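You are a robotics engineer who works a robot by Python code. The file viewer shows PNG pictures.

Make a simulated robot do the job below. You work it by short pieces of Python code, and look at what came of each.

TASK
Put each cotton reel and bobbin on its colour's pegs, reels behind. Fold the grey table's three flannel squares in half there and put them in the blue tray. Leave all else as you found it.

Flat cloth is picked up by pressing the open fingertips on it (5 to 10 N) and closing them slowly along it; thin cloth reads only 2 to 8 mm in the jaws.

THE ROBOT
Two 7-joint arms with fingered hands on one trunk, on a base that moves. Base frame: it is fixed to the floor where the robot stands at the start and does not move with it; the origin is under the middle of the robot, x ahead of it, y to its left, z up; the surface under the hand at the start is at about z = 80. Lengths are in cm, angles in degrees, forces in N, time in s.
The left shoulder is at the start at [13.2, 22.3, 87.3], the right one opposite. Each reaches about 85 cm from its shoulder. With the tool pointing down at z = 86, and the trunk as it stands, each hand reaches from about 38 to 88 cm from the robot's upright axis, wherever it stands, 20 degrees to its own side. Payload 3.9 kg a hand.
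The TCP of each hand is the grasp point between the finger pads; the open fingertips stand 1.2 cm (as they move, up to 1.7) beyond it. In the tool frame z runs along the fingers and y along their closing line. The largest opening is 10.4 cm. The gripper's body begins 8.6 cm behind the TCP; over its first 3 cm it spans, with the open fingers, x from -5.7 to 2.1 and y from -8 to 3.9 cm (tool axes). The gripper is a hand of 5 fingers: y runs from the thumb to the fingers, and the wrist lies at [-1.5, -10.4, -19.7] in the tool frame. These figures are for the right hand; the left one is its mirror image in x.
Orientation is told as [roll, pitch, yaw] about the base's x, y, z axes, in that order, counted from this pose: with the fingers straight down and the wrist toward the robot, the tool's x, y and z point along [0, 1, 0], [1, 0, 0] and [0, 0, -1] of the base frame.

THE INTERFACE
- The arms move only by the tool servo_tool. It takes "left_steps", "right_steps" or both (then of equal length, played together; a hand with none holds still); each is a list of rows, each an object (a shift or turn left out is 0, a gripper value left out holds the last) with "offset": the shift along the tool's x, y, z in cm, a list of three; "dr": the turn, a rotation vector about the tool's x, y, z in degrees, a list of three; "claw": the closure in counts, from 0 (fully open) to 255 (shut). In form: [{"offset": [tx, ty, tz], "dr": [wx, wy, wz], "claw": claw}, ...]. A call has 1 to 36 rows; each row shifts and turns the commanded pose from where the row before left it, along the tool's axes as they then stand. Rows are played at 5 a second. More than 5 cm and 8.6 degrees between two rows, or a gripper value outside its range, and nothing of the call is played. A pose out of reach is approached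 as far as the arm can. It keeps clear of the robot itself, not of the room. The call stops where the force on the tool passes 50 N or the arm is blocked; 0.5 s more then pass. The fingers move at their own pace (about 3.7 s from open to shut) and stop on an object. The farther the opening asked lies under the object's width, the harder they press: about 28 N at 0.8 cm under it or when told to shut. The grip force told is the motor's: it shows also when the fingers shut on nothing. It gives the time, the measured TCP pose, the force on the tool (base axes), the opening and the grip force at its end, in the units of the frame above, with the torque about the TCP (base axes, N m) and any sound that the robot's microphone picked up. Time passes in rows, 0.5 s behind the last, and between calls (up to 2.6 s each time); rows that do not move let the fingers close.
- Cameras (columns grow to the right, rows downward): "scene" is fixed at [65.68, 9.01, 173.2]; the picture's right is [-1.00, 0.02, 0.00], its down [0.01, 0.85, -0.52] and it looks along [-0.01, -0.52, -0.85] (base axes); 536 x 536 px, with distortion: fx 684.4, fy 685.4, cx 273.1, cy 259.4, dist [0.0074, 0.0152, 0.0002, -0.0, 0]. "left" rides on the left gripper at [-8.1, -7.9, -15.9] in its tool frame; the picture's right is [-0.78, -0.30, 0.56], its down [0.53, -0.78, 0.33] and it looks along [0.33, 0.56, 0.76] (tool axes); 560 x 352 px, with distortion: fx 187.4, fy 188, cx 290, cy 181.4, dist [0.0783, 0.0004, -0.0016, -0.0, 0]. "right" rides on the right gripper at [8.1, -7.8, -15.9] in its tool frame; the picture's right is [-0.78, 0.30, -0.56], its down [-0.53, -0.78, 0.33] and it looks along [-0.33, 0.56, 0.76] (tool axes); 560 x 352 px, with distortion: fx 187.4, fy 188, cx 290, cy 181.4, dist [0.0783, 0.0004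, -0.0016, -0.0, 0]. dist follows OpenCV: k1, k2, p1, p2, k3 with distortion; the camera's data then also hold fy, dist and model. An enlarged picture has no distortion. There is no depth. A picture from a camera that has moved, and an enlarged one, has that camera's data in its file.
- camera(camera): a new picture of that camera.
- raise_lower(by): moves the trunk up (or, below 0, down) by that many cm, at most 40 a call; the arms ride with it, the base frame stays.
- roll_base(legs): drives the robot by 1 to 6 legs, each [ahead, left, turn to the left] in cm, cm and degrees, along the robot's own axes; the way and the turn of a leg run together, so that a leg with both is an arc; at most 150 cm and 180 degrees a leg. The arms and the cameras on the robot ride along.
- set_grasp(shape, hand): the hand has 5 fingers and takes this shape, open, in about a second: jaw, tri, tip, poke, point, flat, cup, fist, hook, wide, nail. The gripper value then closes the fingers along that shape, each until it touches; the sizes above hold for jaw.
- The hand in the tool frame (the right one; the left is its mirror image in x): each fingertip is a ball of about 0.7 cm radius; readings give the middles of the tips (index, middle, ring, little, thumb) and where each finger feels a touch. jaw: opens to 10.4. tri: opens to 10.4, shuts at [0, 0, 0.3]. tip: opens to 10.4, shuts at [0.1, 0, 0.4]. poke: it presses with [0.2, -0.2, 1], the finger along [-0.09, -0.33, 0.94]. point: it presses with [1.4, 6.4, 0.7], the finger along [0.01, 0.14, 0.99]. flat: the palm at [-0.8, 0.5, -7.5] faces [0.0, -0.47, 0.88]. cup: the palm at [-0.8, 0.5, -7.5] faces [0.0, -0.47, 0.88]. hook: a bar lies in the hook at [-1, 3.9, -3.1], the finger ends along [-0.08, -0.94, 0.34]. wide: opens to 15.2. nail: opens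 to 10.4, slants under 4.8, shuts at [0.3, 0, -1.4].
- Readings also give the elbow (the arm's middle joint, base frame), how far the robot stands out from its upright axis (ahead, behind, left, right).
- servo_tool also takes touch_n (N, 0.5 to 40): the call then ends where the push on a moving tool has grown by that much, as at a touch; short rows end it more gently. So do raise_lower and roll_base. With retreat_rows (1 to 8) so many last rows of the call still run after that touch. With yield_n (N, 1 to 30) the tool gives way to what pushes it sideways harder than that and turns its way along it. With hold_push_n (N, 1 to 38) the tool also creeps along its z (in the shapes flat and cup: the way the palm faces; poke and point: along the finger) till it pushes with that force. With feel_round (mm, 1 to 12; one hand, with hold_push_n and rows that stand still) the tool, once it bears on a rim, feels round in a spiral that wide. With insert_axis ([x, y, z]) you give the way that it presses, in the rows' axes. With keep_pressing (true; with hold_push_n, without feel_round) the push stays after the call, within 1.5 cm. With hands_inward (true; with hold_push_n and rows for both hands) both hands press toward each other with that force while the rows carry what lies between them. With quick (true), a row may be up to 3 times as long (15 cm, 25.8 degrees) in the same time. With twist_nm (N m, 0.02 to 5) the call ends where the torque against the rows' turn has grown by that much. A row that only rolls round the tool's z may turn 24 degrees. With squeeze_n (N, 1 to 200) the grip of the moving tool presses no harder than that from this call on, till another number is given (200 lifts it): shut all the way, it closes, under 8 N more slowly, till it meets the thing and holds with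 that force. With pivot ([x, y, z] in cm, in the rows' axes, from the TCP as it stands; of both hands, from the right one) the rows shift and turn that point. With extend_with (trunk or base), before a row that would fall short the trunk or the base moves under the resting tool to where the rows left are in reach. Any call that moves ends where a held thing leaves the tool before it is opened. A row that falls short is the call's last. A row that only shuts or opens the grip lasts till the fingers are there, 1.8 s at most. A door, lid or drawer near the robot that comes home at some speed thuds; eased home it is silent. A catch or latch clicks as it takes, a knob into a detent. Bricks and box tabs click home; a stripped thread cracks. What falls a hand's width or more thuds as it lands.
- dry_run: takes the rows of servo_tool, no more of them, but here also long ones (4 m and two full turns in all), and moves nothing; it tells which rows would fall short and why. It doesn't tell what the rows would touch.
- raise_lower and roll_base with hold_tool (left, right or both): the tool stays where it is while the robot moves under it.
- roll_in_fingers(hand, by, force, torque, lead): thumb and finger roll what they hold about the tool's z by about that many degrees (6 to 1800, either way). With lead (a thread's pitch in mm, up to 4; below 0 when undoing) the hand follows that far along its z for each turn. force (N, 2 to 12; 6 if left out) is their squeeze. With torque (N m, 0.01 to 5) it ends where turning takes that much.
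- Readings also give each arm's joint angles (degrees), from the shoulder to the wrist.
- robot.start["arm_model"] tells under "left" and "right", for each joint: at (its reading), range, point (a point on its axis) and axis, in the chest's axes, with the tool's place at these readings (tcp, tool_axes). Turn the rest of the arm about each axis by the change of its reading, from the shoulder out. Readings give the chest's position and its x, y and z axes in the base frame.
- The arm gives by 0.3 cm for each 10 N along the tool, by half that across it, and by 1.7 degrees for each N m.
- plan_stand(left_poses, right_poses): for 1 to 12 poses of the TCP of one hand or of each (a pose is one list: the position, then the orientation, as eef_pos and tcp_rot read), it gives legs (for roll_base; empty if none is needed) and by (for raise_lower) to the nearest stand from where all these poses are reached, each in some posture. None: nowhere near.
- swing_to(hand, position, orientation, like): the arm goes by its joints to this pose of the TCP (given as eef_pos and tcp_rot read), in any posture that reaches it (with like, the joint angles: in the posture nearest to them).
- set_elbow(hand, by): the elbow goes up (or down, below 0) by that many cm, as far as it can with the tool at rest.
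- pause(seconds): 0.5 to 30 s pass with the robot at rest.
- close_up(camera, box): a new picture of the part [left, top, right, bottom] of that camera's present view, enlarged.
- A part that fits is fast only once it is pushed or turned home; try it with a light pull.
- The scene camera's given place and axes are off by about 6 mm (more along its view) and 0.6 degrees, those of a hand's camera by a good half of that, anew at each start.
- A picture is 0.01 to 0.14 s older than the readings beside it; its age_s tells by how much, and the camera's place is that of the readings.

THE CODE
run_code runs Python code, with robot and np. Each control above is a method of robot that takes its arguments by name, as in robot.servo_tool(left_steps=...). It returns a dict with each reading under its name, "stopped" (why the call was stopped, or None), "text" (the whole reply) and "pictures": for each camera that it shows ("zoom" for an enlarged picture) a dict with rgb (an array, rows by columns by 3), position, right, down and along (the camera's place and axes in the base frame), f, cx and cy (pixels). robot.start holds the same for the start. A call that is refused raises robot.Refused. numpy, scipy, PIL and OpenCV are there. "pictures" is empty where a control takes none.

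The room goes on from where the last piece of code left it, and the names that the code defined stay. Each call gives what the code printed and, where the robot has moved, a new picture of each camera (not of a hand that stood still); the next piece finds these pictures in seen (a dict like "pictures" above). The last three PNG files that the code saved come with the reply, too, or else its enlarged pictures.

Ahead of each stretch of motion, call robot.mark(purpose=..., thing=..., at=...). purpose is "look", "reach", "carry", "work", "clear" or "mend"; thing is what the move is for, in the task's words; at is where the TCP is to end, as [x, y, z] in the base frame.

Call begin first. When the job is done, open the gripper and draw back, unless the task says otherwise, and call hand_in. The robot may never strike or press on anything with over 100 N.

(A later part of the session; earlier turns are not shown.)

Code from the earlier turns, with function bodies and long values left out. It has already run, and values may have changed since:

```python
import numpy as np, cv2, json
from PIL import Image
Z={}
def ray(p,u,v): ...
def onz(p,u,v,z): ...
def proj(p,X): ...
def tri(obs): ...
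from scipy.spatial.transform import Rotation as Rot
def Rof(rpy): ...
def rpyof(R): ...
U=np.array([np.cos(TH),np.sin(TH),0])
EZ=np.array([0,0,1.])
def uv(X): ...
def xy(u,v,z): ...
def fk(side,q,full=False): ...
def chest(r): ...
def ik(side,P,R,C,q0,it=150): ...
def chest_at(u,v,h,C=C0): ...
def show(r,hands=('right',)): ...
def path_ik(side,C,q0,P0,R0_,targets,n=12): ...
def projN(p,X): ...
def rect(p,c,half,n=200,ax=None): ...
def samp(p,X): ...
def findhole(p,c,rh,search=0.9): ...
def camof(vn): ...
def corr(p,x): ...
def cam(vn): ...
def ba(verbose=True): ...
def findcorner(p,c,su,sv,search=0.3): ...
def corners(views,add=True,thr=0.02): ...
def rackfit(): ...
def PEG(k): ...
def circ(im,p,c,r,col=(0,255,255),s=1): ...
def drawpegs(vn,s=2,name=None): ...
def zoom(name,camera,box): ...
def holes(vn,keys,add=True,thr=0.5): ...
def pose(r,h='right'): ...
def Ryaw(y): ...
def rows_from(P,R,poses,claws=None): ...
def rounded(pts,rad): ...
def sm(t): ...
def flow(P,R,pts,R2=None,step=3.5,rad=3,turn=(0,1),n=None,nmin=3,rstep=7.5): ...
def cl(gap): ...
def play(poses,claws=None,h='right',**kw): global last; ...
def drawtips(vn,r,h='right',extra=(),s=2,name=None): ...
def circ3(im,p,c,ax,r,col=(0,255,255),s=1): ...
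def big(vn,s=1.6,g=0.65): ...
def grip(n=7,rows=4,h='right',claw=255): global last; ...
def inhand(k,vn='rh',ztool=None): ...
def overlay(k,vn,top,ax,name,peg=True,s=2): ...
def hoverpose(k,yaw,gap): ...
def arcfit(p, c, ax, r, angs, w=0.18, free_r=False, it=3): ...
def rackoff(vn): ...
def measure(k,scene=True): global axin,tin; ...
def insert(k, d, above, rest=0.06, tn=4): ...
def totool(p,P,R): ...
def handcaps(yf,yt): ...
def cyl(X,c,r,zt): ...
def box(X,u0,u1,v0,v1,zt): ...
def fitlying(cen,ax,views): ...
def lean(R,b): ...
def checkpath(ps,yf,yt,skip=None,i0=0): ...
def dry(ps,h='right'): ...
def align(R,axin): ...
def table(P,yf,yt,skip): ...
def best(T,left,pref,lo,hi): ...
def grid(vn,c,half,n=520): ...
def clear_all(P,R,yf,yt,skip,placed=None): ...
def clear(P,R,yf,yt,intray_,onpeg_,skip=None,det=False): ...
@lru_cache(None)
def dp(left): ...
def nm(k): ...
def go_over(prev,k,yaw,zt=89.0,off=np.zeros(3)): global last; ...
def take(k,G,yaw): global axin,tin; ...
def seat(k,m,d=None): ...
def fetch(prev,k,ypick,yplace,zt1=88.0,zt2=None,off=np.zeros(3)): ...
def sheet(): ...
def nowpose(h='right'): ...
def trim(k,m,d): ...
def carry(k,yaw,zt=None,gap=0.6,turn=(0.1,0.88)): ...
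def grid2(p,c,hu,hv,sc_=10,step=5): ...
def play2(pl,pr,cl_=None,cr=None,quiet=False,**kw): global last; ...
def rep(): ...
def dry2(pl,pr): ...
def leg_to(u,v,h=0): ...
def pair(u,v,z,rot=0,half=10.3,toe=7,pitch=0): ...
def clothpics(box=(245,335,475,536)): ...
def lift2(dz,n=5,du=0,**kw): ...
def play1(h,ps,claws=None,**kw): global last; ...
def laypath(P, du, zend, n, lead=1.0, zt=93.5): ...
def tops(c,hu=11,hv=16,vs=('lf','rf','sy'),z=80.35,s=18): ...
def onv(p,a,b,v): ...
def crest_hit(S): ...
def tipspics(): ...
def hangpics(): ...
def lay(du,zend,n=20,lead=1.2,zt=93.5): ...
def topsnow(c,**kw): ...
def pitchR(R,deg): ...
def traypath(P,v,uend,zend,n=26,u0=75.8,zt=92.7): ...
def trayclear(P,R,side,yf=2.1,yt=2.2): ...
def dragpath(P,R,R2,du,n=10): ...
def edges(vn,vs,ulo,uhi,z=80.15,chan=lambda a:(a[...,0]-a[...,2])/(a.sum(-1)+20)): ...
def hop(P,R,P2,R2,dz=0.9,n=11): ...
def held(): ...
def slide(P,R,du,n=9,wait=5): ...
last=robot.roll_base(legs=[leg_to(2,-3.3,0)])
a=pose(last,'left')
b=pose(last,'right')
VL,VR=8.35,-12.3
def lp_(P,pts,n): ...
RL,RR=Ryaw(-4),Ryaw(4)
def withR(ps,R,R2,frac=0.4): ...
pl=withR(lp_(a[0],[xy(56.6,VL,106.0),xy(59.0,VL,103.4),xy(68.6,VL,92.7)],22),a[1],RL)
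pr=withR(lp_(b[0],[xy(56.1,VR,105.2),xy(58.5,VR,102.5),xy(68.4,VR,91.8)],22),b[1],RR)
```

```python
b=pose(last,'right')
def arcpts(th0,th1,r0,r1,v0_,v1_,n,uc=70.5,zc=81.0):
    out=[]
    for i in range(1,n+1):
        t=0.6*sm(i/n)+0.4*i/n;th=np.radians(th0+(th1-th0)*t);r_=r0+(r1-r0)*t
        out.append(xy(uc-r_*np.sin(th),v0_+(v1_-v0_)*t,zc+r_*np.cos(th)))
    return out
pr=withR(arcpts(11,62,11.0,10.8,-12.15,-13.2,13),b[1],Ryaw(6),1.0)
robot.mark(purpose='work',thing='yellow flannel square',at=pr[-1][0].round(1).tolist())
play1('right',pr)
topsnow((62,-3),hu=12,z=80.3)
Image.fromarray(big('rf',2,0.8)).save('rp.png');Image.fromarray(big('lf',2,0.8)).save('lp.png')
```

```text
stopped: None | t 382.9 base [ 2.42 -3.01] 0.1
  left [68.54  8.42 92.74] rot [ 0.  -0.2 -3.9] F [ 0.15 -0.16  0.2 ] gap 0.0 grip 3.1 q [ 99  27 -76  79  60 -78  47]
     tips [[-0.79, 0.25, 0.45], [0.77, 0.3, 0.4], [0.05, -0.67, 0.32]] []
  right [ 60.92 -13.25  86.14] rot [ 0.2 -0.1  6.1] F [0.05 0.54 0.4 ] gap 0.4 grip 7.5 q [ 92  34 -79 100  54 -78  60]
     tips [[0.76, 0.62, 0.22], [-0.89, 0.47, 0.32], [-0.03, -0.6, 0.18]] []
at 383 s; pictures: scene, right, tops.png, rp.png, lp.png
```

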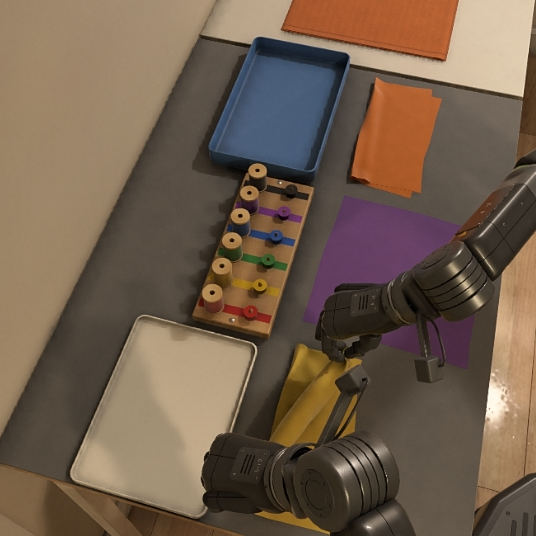

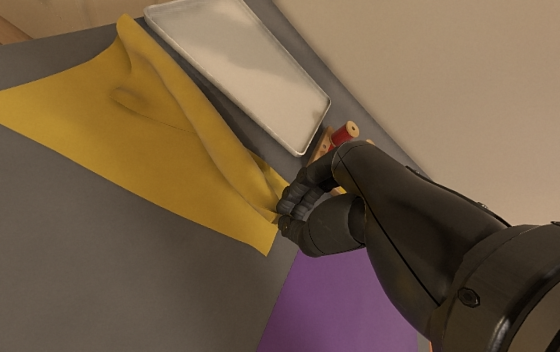

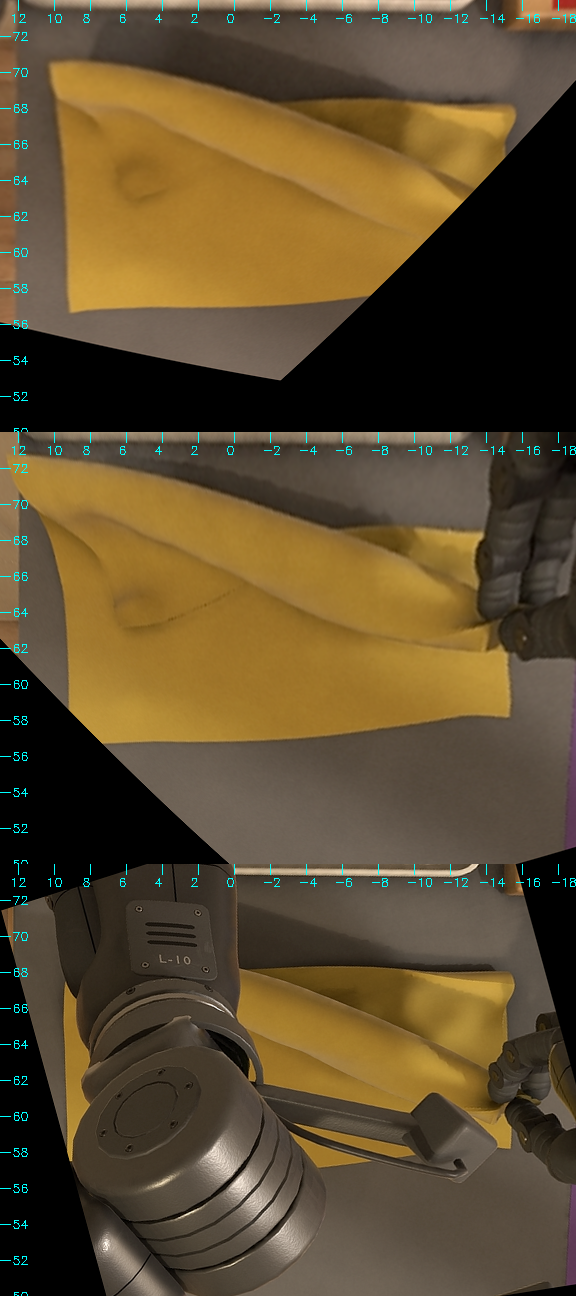

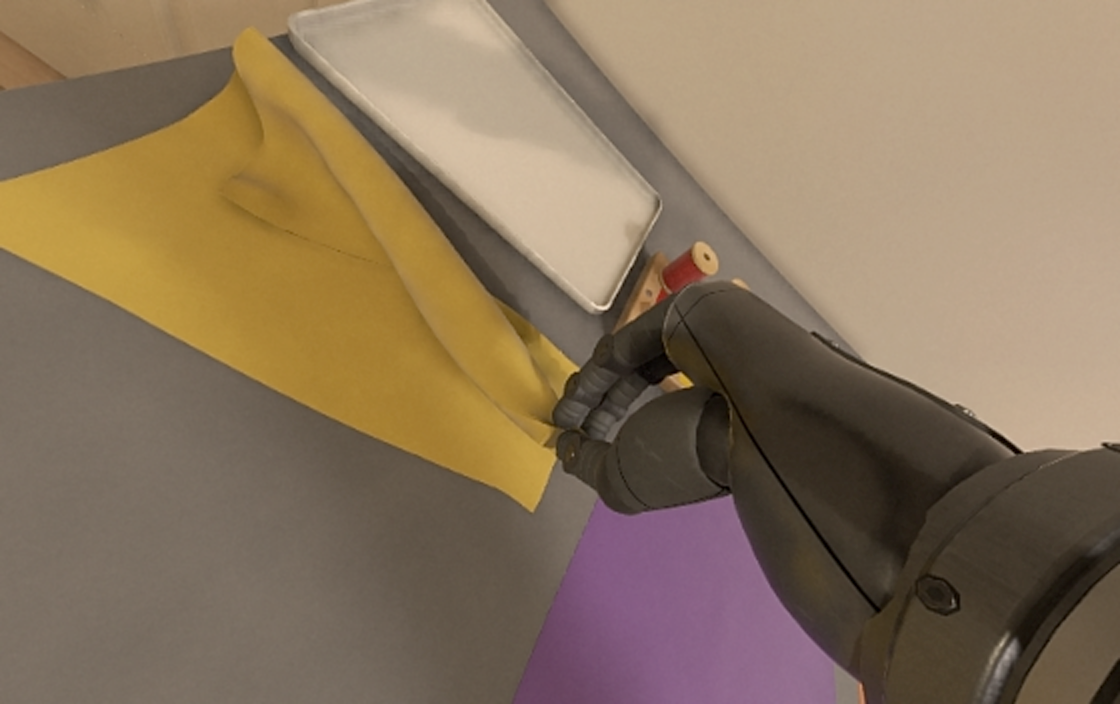

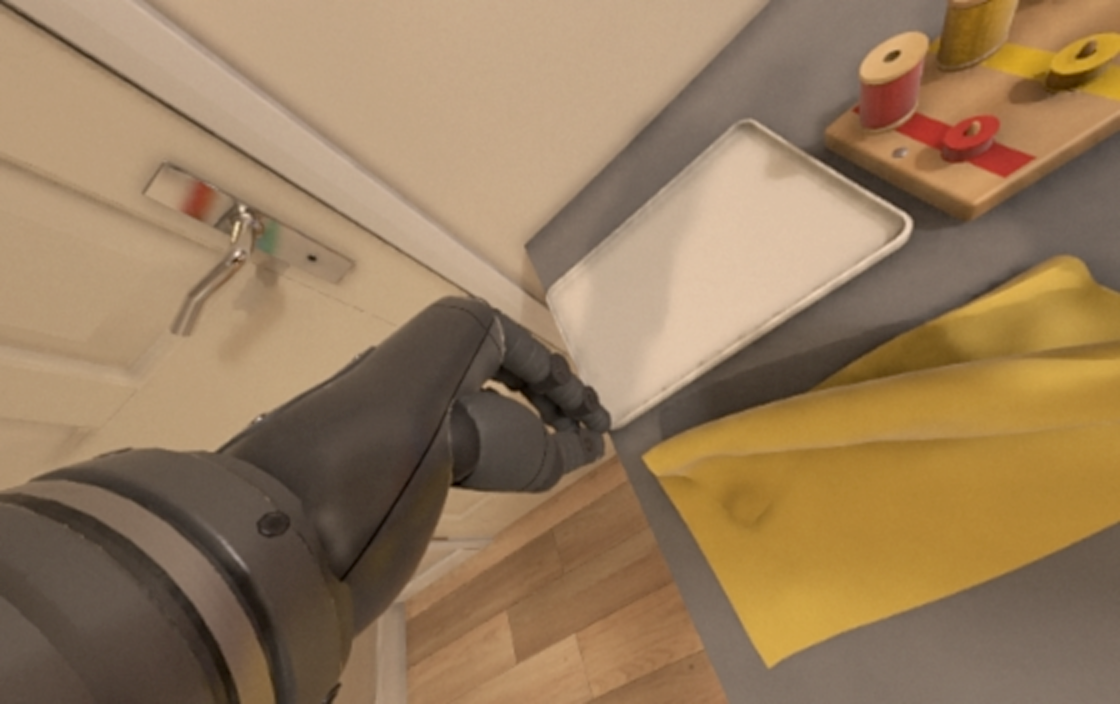

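```python
robot.mark(purpose='mend',thing='yellow flannel square',at=xy(60,-3,82).round(1).tolist())
a=pose(last,'left');b=pose(last,'right')
Pd=xy(68.3,-12.8,84.2)
pr=flow(*b,[xy(65,-13,87),Pd],n=7,rad=3);pr+=[pr[-1]]*4
play1('right',pr,[None]*7+[190]+[None]*3)
(PL,RL),(PR,RR)=pair(60.05,-3.05,82.0,4.2,10.2,4)
RR=pitchR(RR,-0.4)
a=pose(last,'left');b=pose(last,'right')
pl=flow(*a,[PL+5*EZ+1.5*U,PL],RL,n=11,rad=3);pr=flow(*b,[b[0]+3.3*EZ,PR+4.5*EZ-1.0*U,PR],RR,n=11,rad=2.5)
cs=[190]+[None]*10
if dry2(pl,pr): play2(pl,pr,cs,[None]*11)
topsnow((62,-3),hu=12,z=80.15);tipspics()
for vn in ('lf','rf'): print(vn,edges(vn,[5,3,0,-3,-6,-9,-11],55,60))
```

```text
stopped: None | t 386.1 base [ 2.42 -3.01] 0.1
  left [68.56  8.44 92.73] rot [ 0.  -0.2 -3.9] F [-0.18  0.26  0.3 ] gap 0.0 grip 3.2 q [ 99  27 -76  79  60 -78  47]
     tips [[-0.79, 0.25, 0.45], [0.77, 0.3, 0.4], [0.05, -0.67, 0.32]] []
  right [ 68.32 -12.82  84.16] rot [0.2 0.  6.1] F [0.26 0.18 0.2 ] gap 2.71 grip 0.1 q [ 92  27 -80  80  54 -70  50]
     tips [[0.86, 1.9, 0.41], [-0.94, 1.99, 0.4], [0.03, -2.11, 0.33]] []
['every row is in reach']
stopped: None | t 388.9 base [ 2.42 -3.01] 0.1
  left [59.26  7.12 82.04] rot [-0.1  0.1  0.1] F [-0.5   0.27 -0.2 ] gap 2.38 grip 0.1 q [ 89  34 -82 104  47 -80  71]
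     tips [[-0.83, 2.0, 0.41], [0.86, 1.98, 0.41], [-0.06, -2.22, 0.31]] []
  right [ 60.84 -13.17  82.01] rot [0.1 0.1 7.9] F [-0.17  0.58  0.4 ] gap 2.71 grip 0.1 q [ 89  35 -82 100  50 -73  60]
     tips [[0.86, 1.9, 0.41], [-0.94, 1.99, 0.4], [0.03, -2.11, 0.33]] []
lf [56.8, 56.8, 56.85, 56.95, 57.3, 57.7, None]
rf [None, 56.85, 56.85, 56.95, 57.25, 57.65, 57.9]
at 389 s; pictures: scene, right, left, tops.png, hp.png
```

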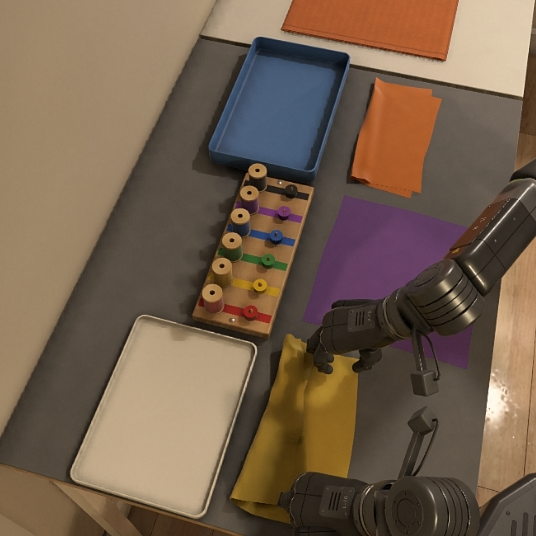

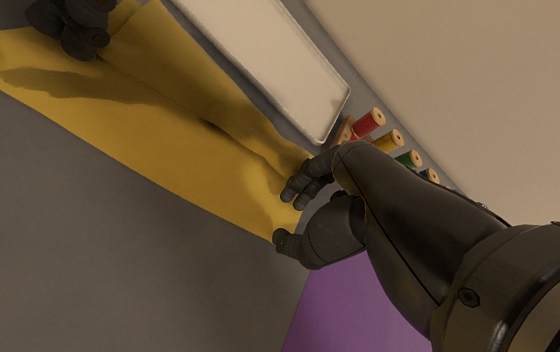

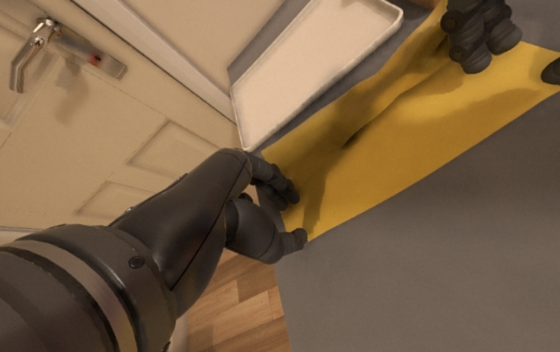

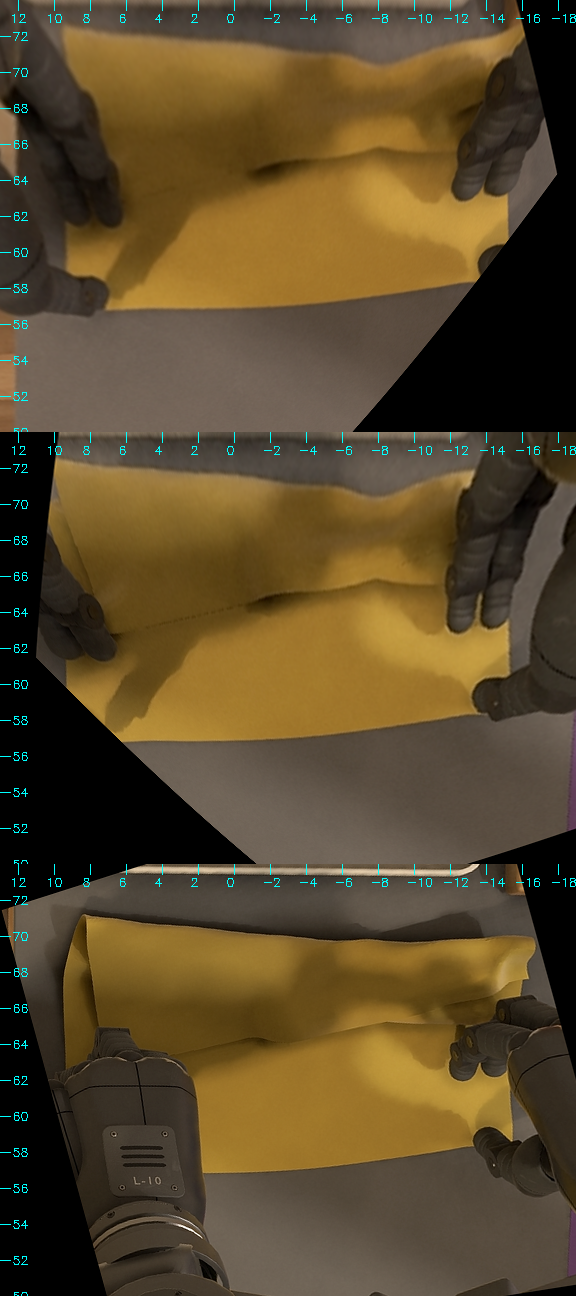

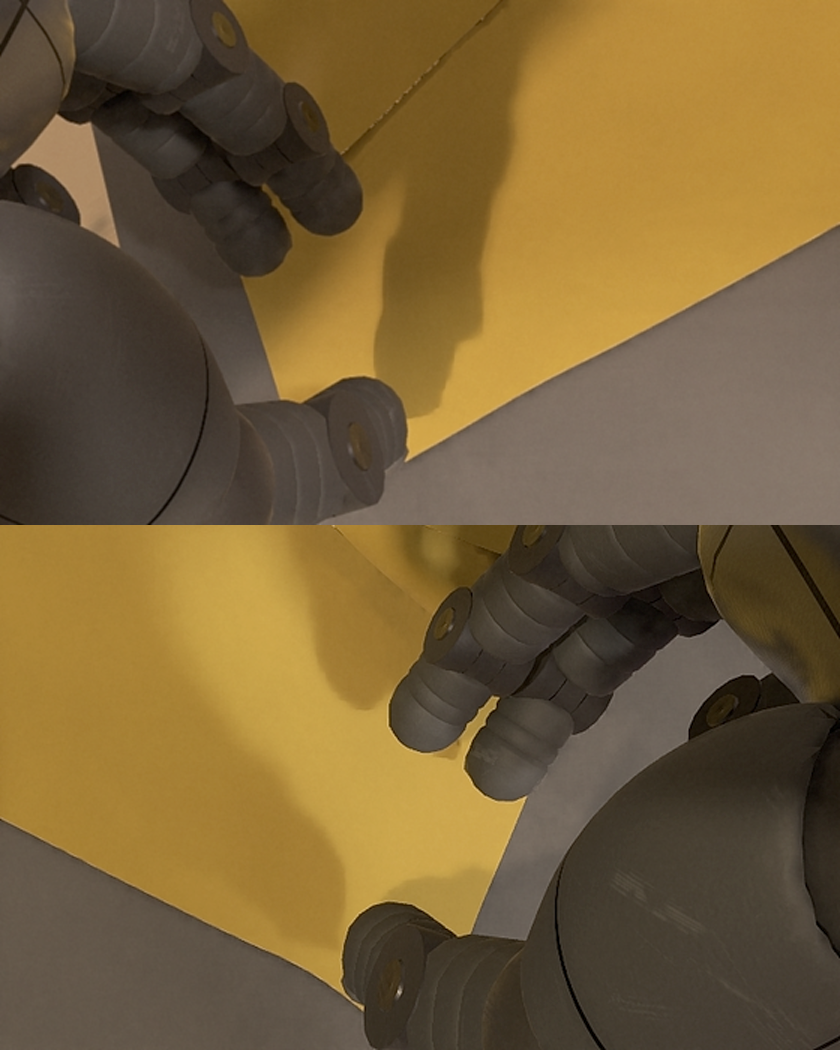

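```python
rows=[dict(offset=[0,0,0.3]),dict(offset=[0,0,0.25])]+[{}]*3+[dict(claw=230)]*5
last=robot.servo_tool(left_steps=rows,right_steps=rows,hold_push_n=5.5,squeeze_n=7);rep()
tipspics();hangpics()
```

```text
stopped: stopped in row 6 (right hand): the held thing left the tool; the commanded pose is now the measured one | t 391.6 base [ 2.42 -3.01] 0.1
  left [59.33  7.08 81.08] rot [-0.2  0.1  0.1] F [ 0.29 -0.64  1.4 ] gap 0.99 grip 6.5 q [ 88  34 -83 103  46 -79  71]
     tips [[-0.74, 0.9, 0.25], [0.8, 0.86, 0.21], [-0.08, -0.46, 0.16]] []
  right [ 60.86 -13.2   81.19] rot [ 0.2 -0.1  7.8] F [0.66 0.61 1.2 ] gap 0.89 grip 7.2 q [ 88  35 -82 100  49 -72  61]
     tips [[0.76, 0.91, 0.25], [-0.87, 0.8, 0.36], [-0.05, -0.92, 0.05]] []
at 392 s; pictures: scene, right, left, hp.png, rp.png, lp.png
```

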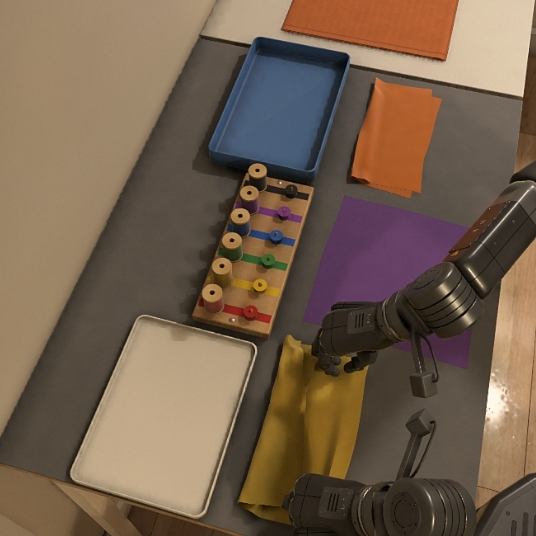

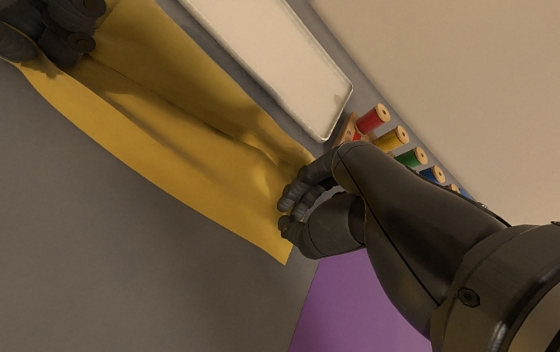

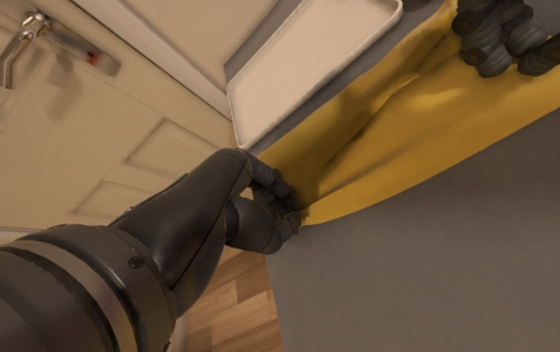

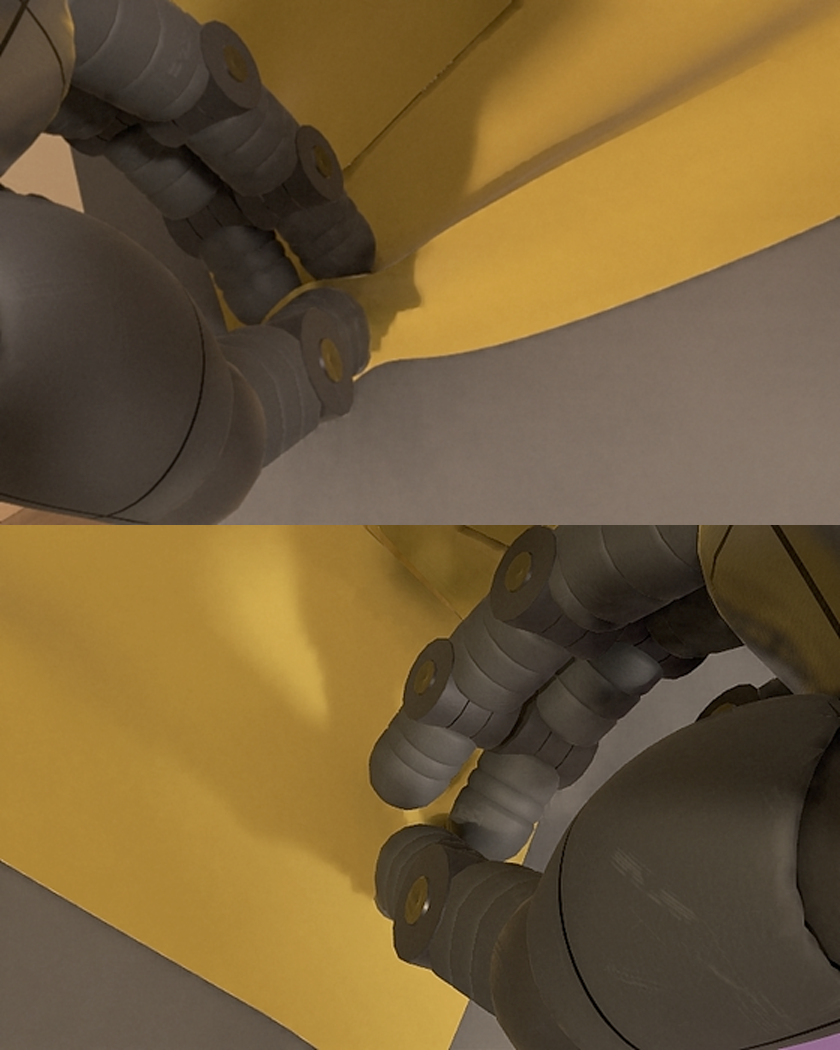

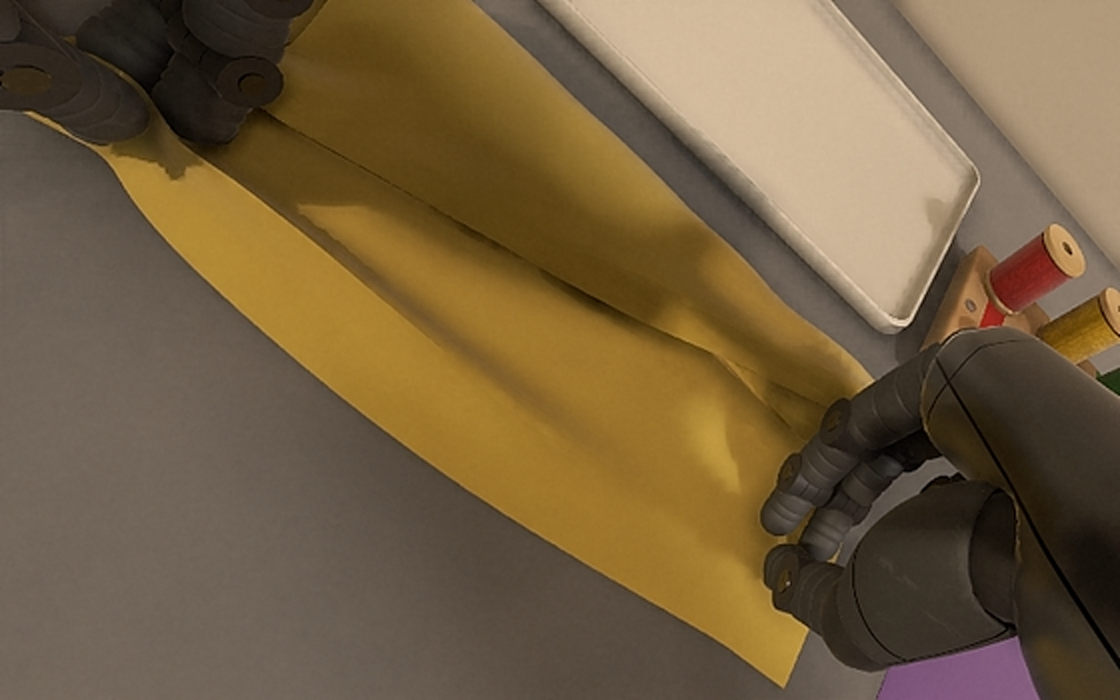

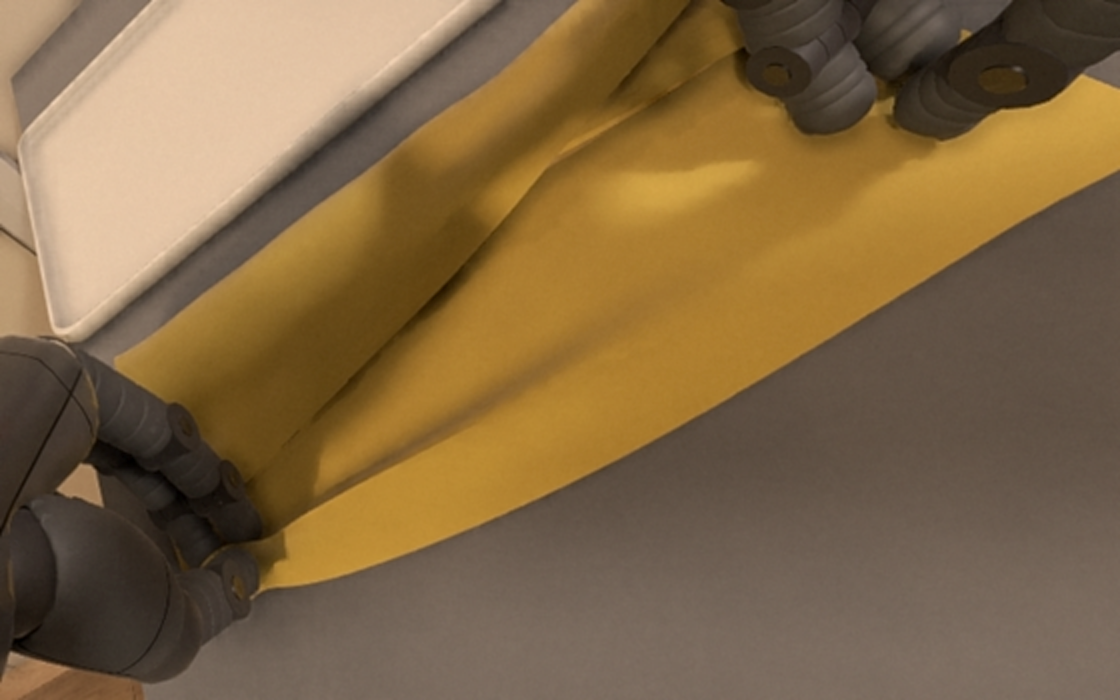

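```python
Z['rf']=robot.camera(camera='right')['pictures']['right']
e=edges('rf',[-8,-10,-12,-13.2,-14.5],55,59);print(e)
ue=e[3]
b=pose(last,'right');a=pose(last,'left')
PR=xy(ue+0.5+2.1,-13.3,81.6);RR=pitchR(Ryaw(5),1.0)
pr=[(b[0]+0.45*EZ,b[1])]+flow(b[0]+0.45*EZ,b[1],[b[0]+0.8*EZ,PR+0.45*EZ,PR],RR,n=7,rad=0.5)
play2([a]*8,pr,[255]+[None]*7,[None,None,190]+[None]*5,squeeze_n=7)
Z['rf']=robot.camera(camera='right')['pictures']['right'];print(edges('rf',[-8,-10,-11.5],55,59))
last=robot.servo_tool(right_steps=[{}]*4+[dict(claw=255)]*6,hold_push_n=6.5,squeeze_n=7);rep()
tipspics();hangpics()
```

```text
[56.8, 56.9, 57.05, 57.1, 57.05]
stopped: None | t 393.6 base [ 2.42 -3.01] 0.1
  left [59.35  7.11 81.09] rot [-0.1  0.1  0.1] F [0.27 0.5  0.6 ] gap 0.76 grip 7.3 q [ 88  34 -83 103  46 -79  71]
     tips [[-0.82, 0.79, 0.28], [0.89, 0.81, 0.15], [-0.08, -0.46, 0.16]] []
  right [ 59.73 -13.28  81.63] rot [-0.1 -0.9  5.2] F [-0.04  0.51  0.1 ] gap 2.48 grip 0.1 q [ 88  35 -82 103  47 -76  65]
     tips [[0.86, 2.02, 0.43], [-0.91, 2.09, 0.38], [-0.01, -2.12, 0.27]] []
[56.7, 56.85, 56.95]
stopped: None | t 397.3 base [ 2.42 -3.01] 0.1
  left [59.31  7.1  81.09] rot [-0.1  0.1  0.1] F [0.  0.  0.6] gap 0.76 grip 7.5 q [ 87  34 -83 103  46 -79  71]
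     tips [[-0.82, 0.79, 0.28], [0.89, 0.81, 0.15], [-0.08, -0.46, 0.16]] []
  right [ 59.76 -13.22  81.23] rot [ 0.  -0.9  5.2] F [-1.74 -0.09  5.9 ] gap 0.03 grip 6.8 q [ 87  35 -82 103  46 -75  65]
     tips [[0.82, -0.02, 0.27], [-0.87, 0.03, 0.25], [-0.06, -1.38, 0.32]] []
at 397 s; pictures: scene, right, hp.png, rp.png, lp.png
```

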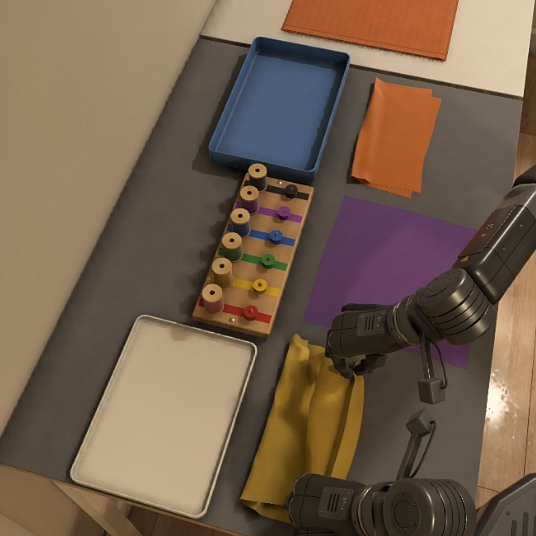

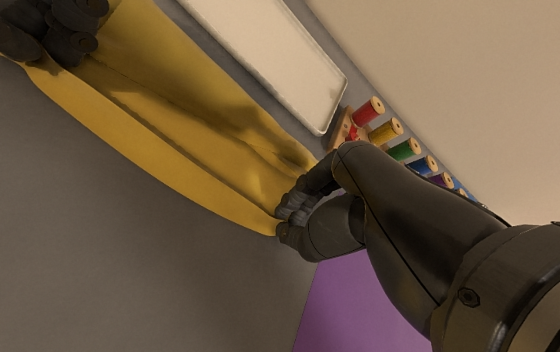

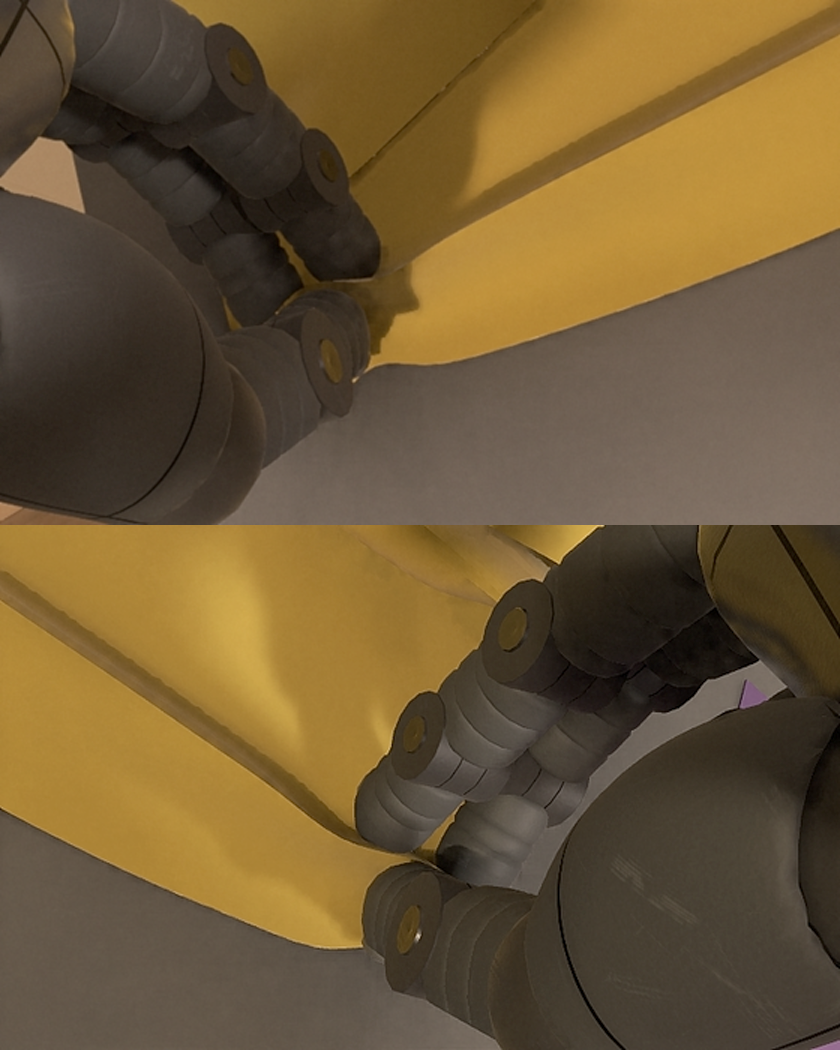

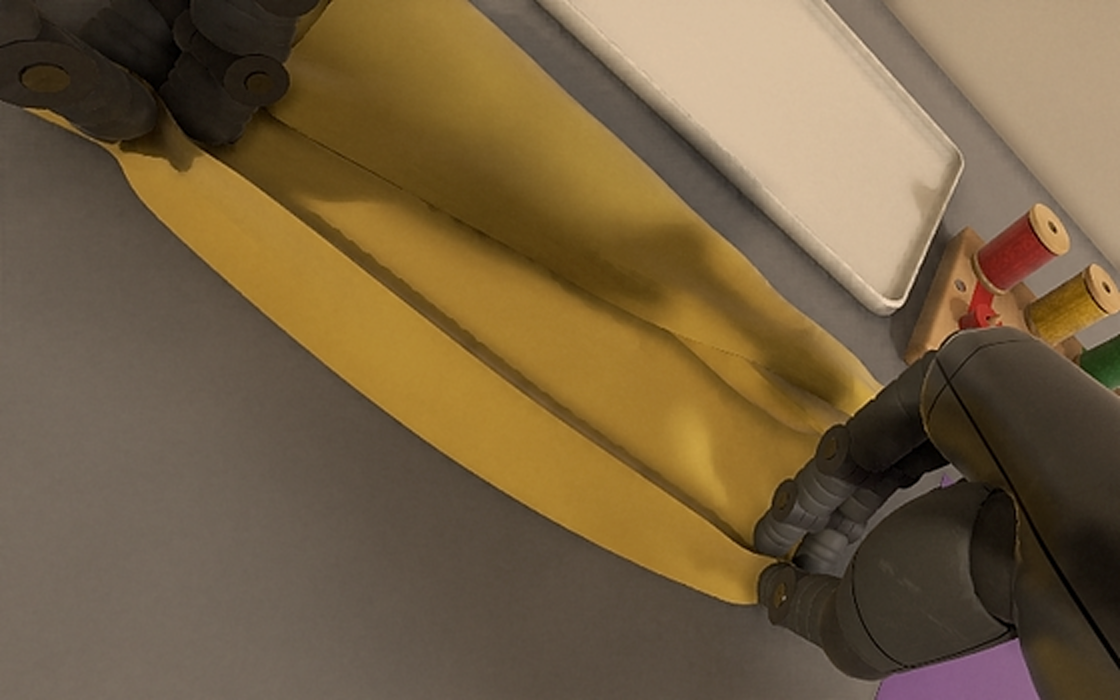

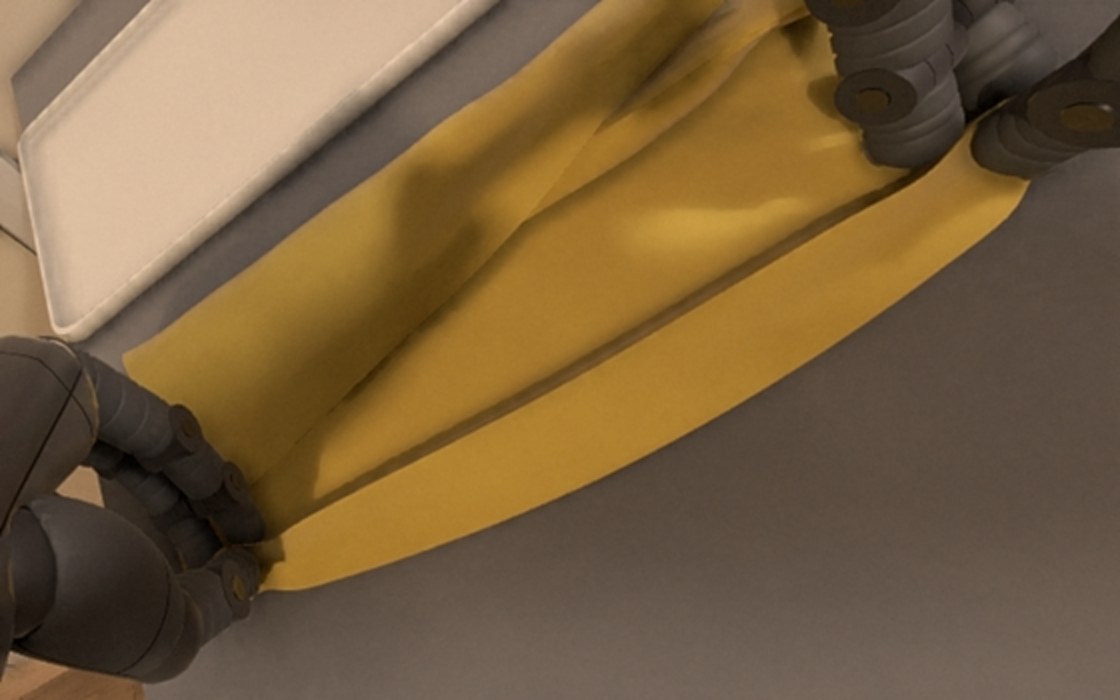

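```python
a=pose(last,'left');b=pose(last,'right')
RL,RR=Ryaw(-4.5),Ryaw(5)
VL,VR=7.1,-13.0
pl=flow(*a,[xy(60,VL,92),xy(57.5,VL,102),xy(54.4,VL,106.6)],RL,n=24,rad=4,turn=(0.05,0.5));pr=flow(*b,[xy(60.8,VR,92),xy(58.4,VR,102),xy(55.3,VR,106.6)],RR,n=24,rad=4,turn=(0.05,0.5))
robot.mark(purpose='mend',thing='yellow flannel square',at=xy(54.8,-3,106.6).round(1).tolist())
if dry2(pl,pr): play2(pl,pr)
print(held());hangpics()
zoom('sy','scene',[300,250,536,536]);Image.fromarray(big('sy',1.8,0.8)).save('sy.png')
```

```text
['every row is in reach']
stopped: None | t 402.4 base [ 2.42 -3.01] 0.1
  left [ 54.36   7.19 106.56] rot [-0.1 -0.1 -4.5] F [ 0.1   0.03 -0.4 ] gap 0.76 grip 6.9 q [ 112   32  -67  102   73 -100   60]
     tips [[-0.95, 0.85, 0.31], [0.89, 0.81, 0.15], [-0.08, -0.46, 0.16]] []
  right [ 55.19 -12.99 106.23] rot [-0.1 -0.4  4.7] F [ 0.19  0.78 -0.2 ] gap 0.0 grip 7.4 q [ 112   32  -68  101   72 -100   60]
     tips [[0.88, -0.02, 0.32], [-0.87, 0.03, 0.25], [0.04, -1.27, 0.28]] []
True
at 403 s; pictures: scene, right, left, rp.png, lp.png, sy.png
```

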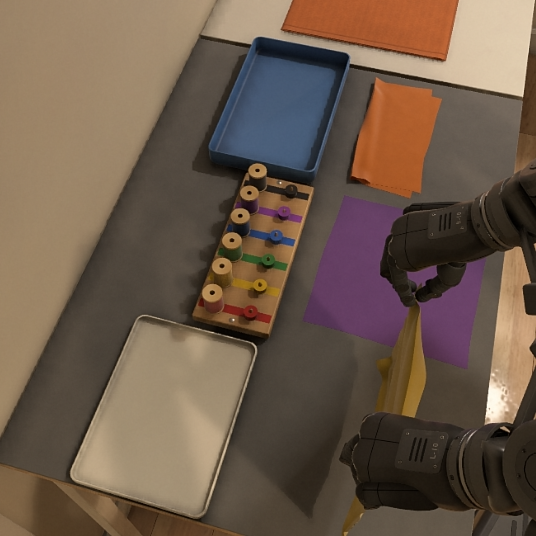

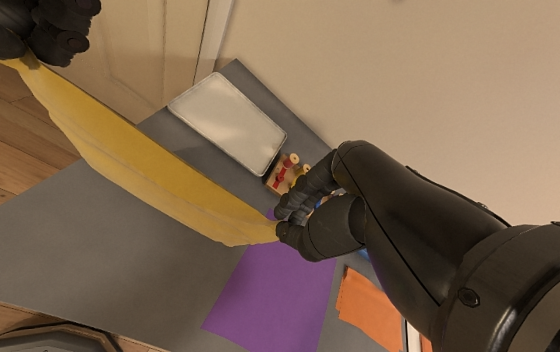

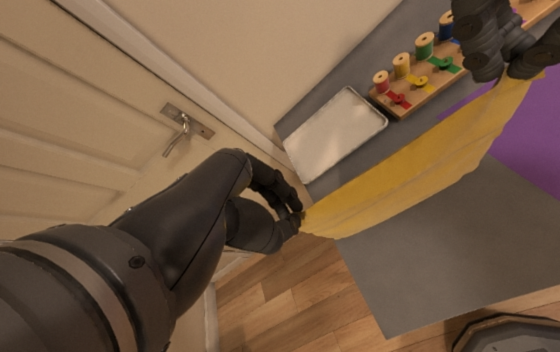

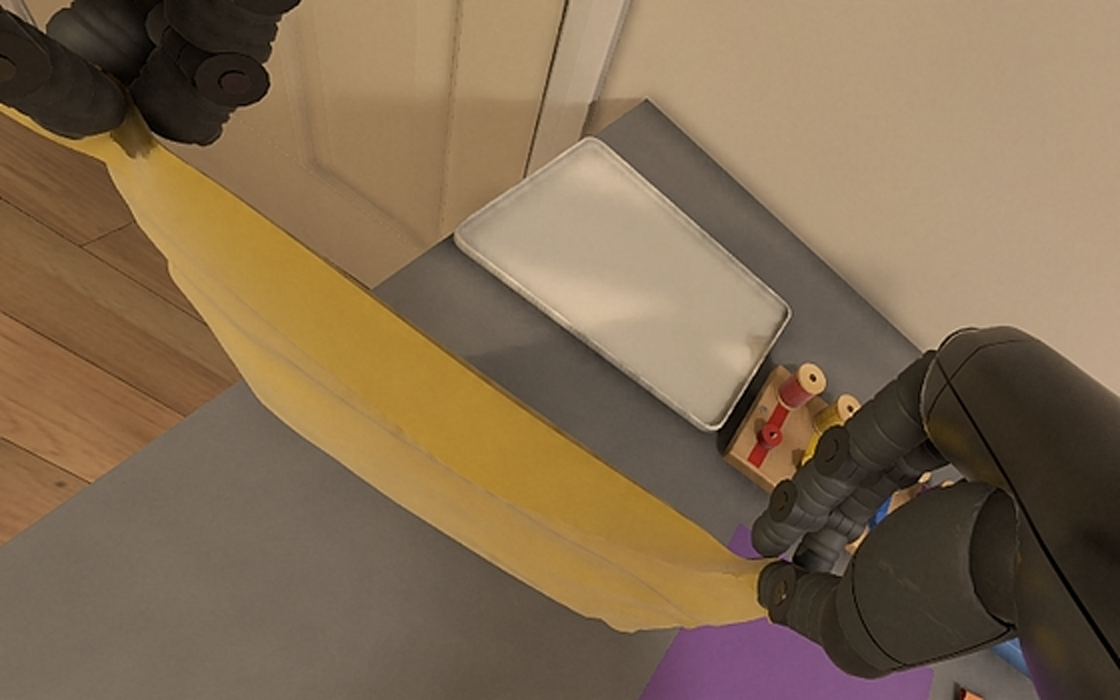

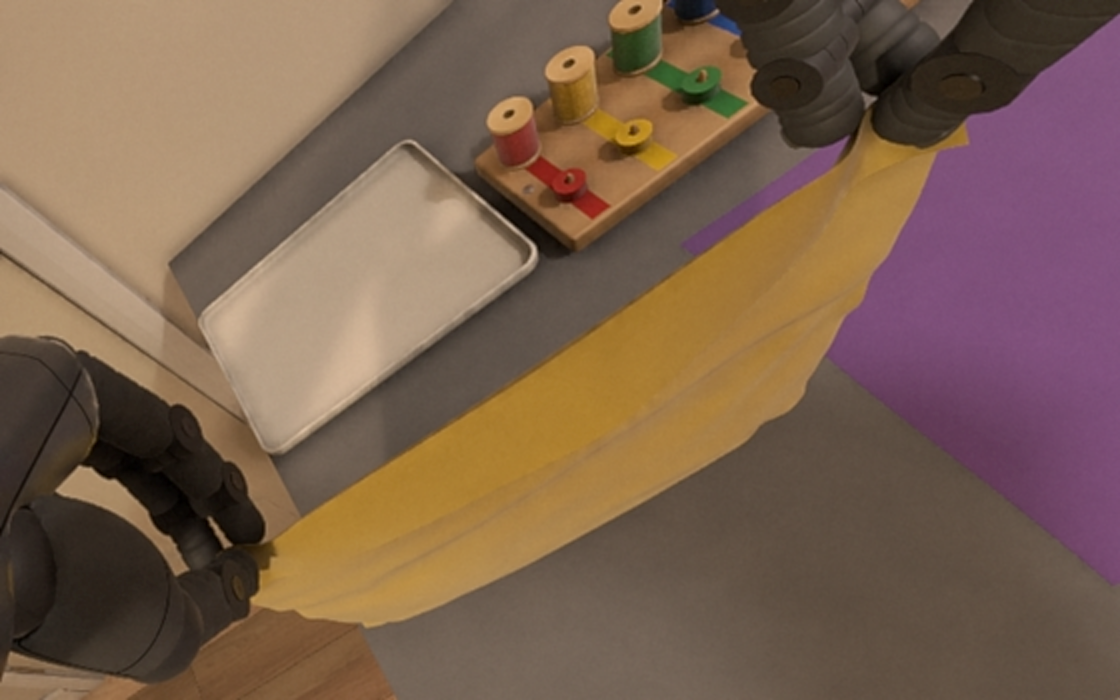

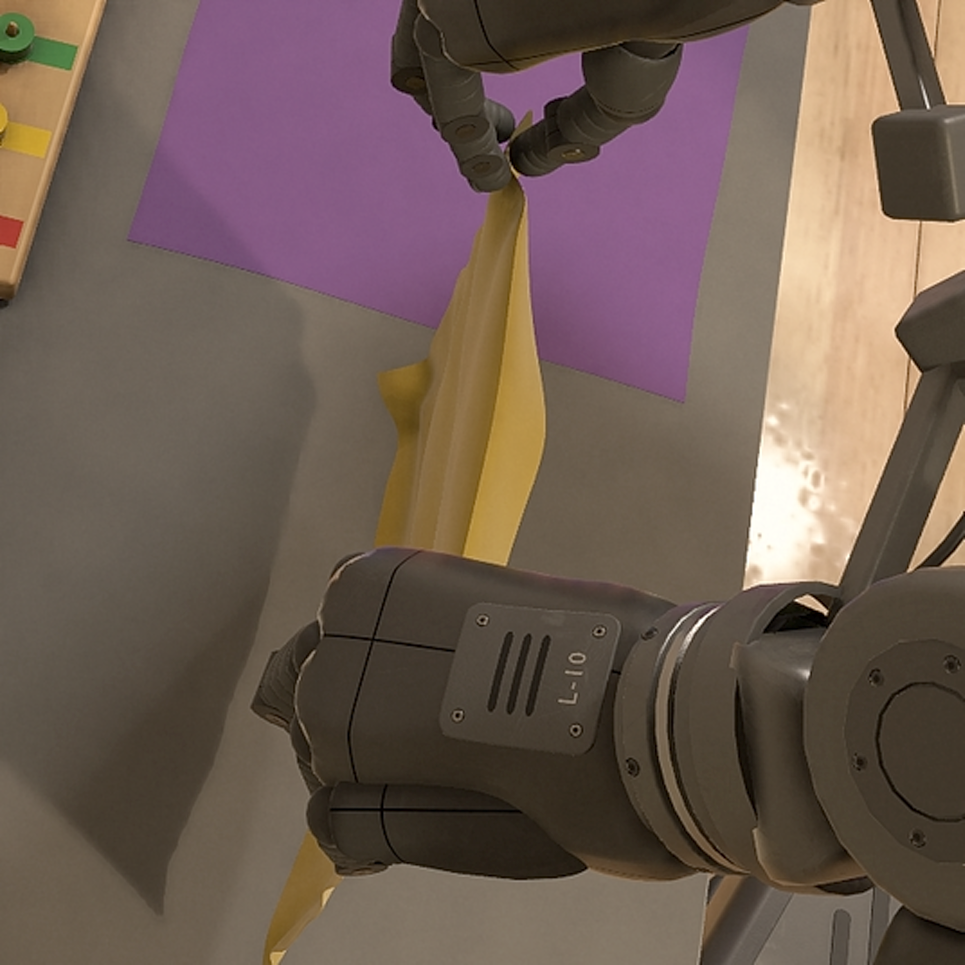

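```python
a=pose(last,'left');b=pose(last,'right')
VL,VR=7.2,-12.9
ok=False
for us in (50,51,52):
    pts=[(us,104.6),(us+2.5,102.2),(us+8,100.2),(us+18,89.6)]
    pl=withR(lp_(a[0],[xy(u_,VL,z_) for u_,z_ in pts],28),a[1],RL);pr=withR(lp_(b[0],[xy(u_+0.85,VR,z_-0.2) for u_,z_ in pts],28),b[1],RR)
    ok=dry2(pl,pr)
    if ok: break
print(us)
robot.mark(purpose='work',thing='yellow flannel square',at=xy(us+18.4,-2.9,89.5).round(1).tolist())
if ok: play2(pl,pr)
print(held())
topsnow((61,-3),hu=11,z=80.15)
Image.fromarray(big('rf',2,0.8)).save('rp.png');Image.fromarray(big('lf',2,0.8)).save('lp.png')
```

```text
['every row is in reach']
50
stopped: None | t 409.3 base [ 2.42 -3.01] 0.1
  left [67.98  7.19 89.57] rot [-0.1  0.  -4.5] F [-0.12  0.07 -0.3 ] gap 0.76 grip 6.9 q [ 96  27 -78  81  58 -76  50]
     tips [[-0.95, 0.85, 0.31], [0.89, 0.81, 0.15], [-0.08, -0.46, 0.16]] []
  right [ 68.85 -12.86  89.36] rot [-0.2  0.1  5.2] F [ 0.08  0.44 -0.1 ] gap 0.0 grip 7.2 q [ 96  25 -77  78  57 -75  48]
     tips [[0.88, -0.02, 0.32], [-0.87, 0.03, 0.25], [0.04, -1.27, 0.28]] []
True
at 409 s; pictures: scene, right, left, tops.png, rp.png, lp.png
```

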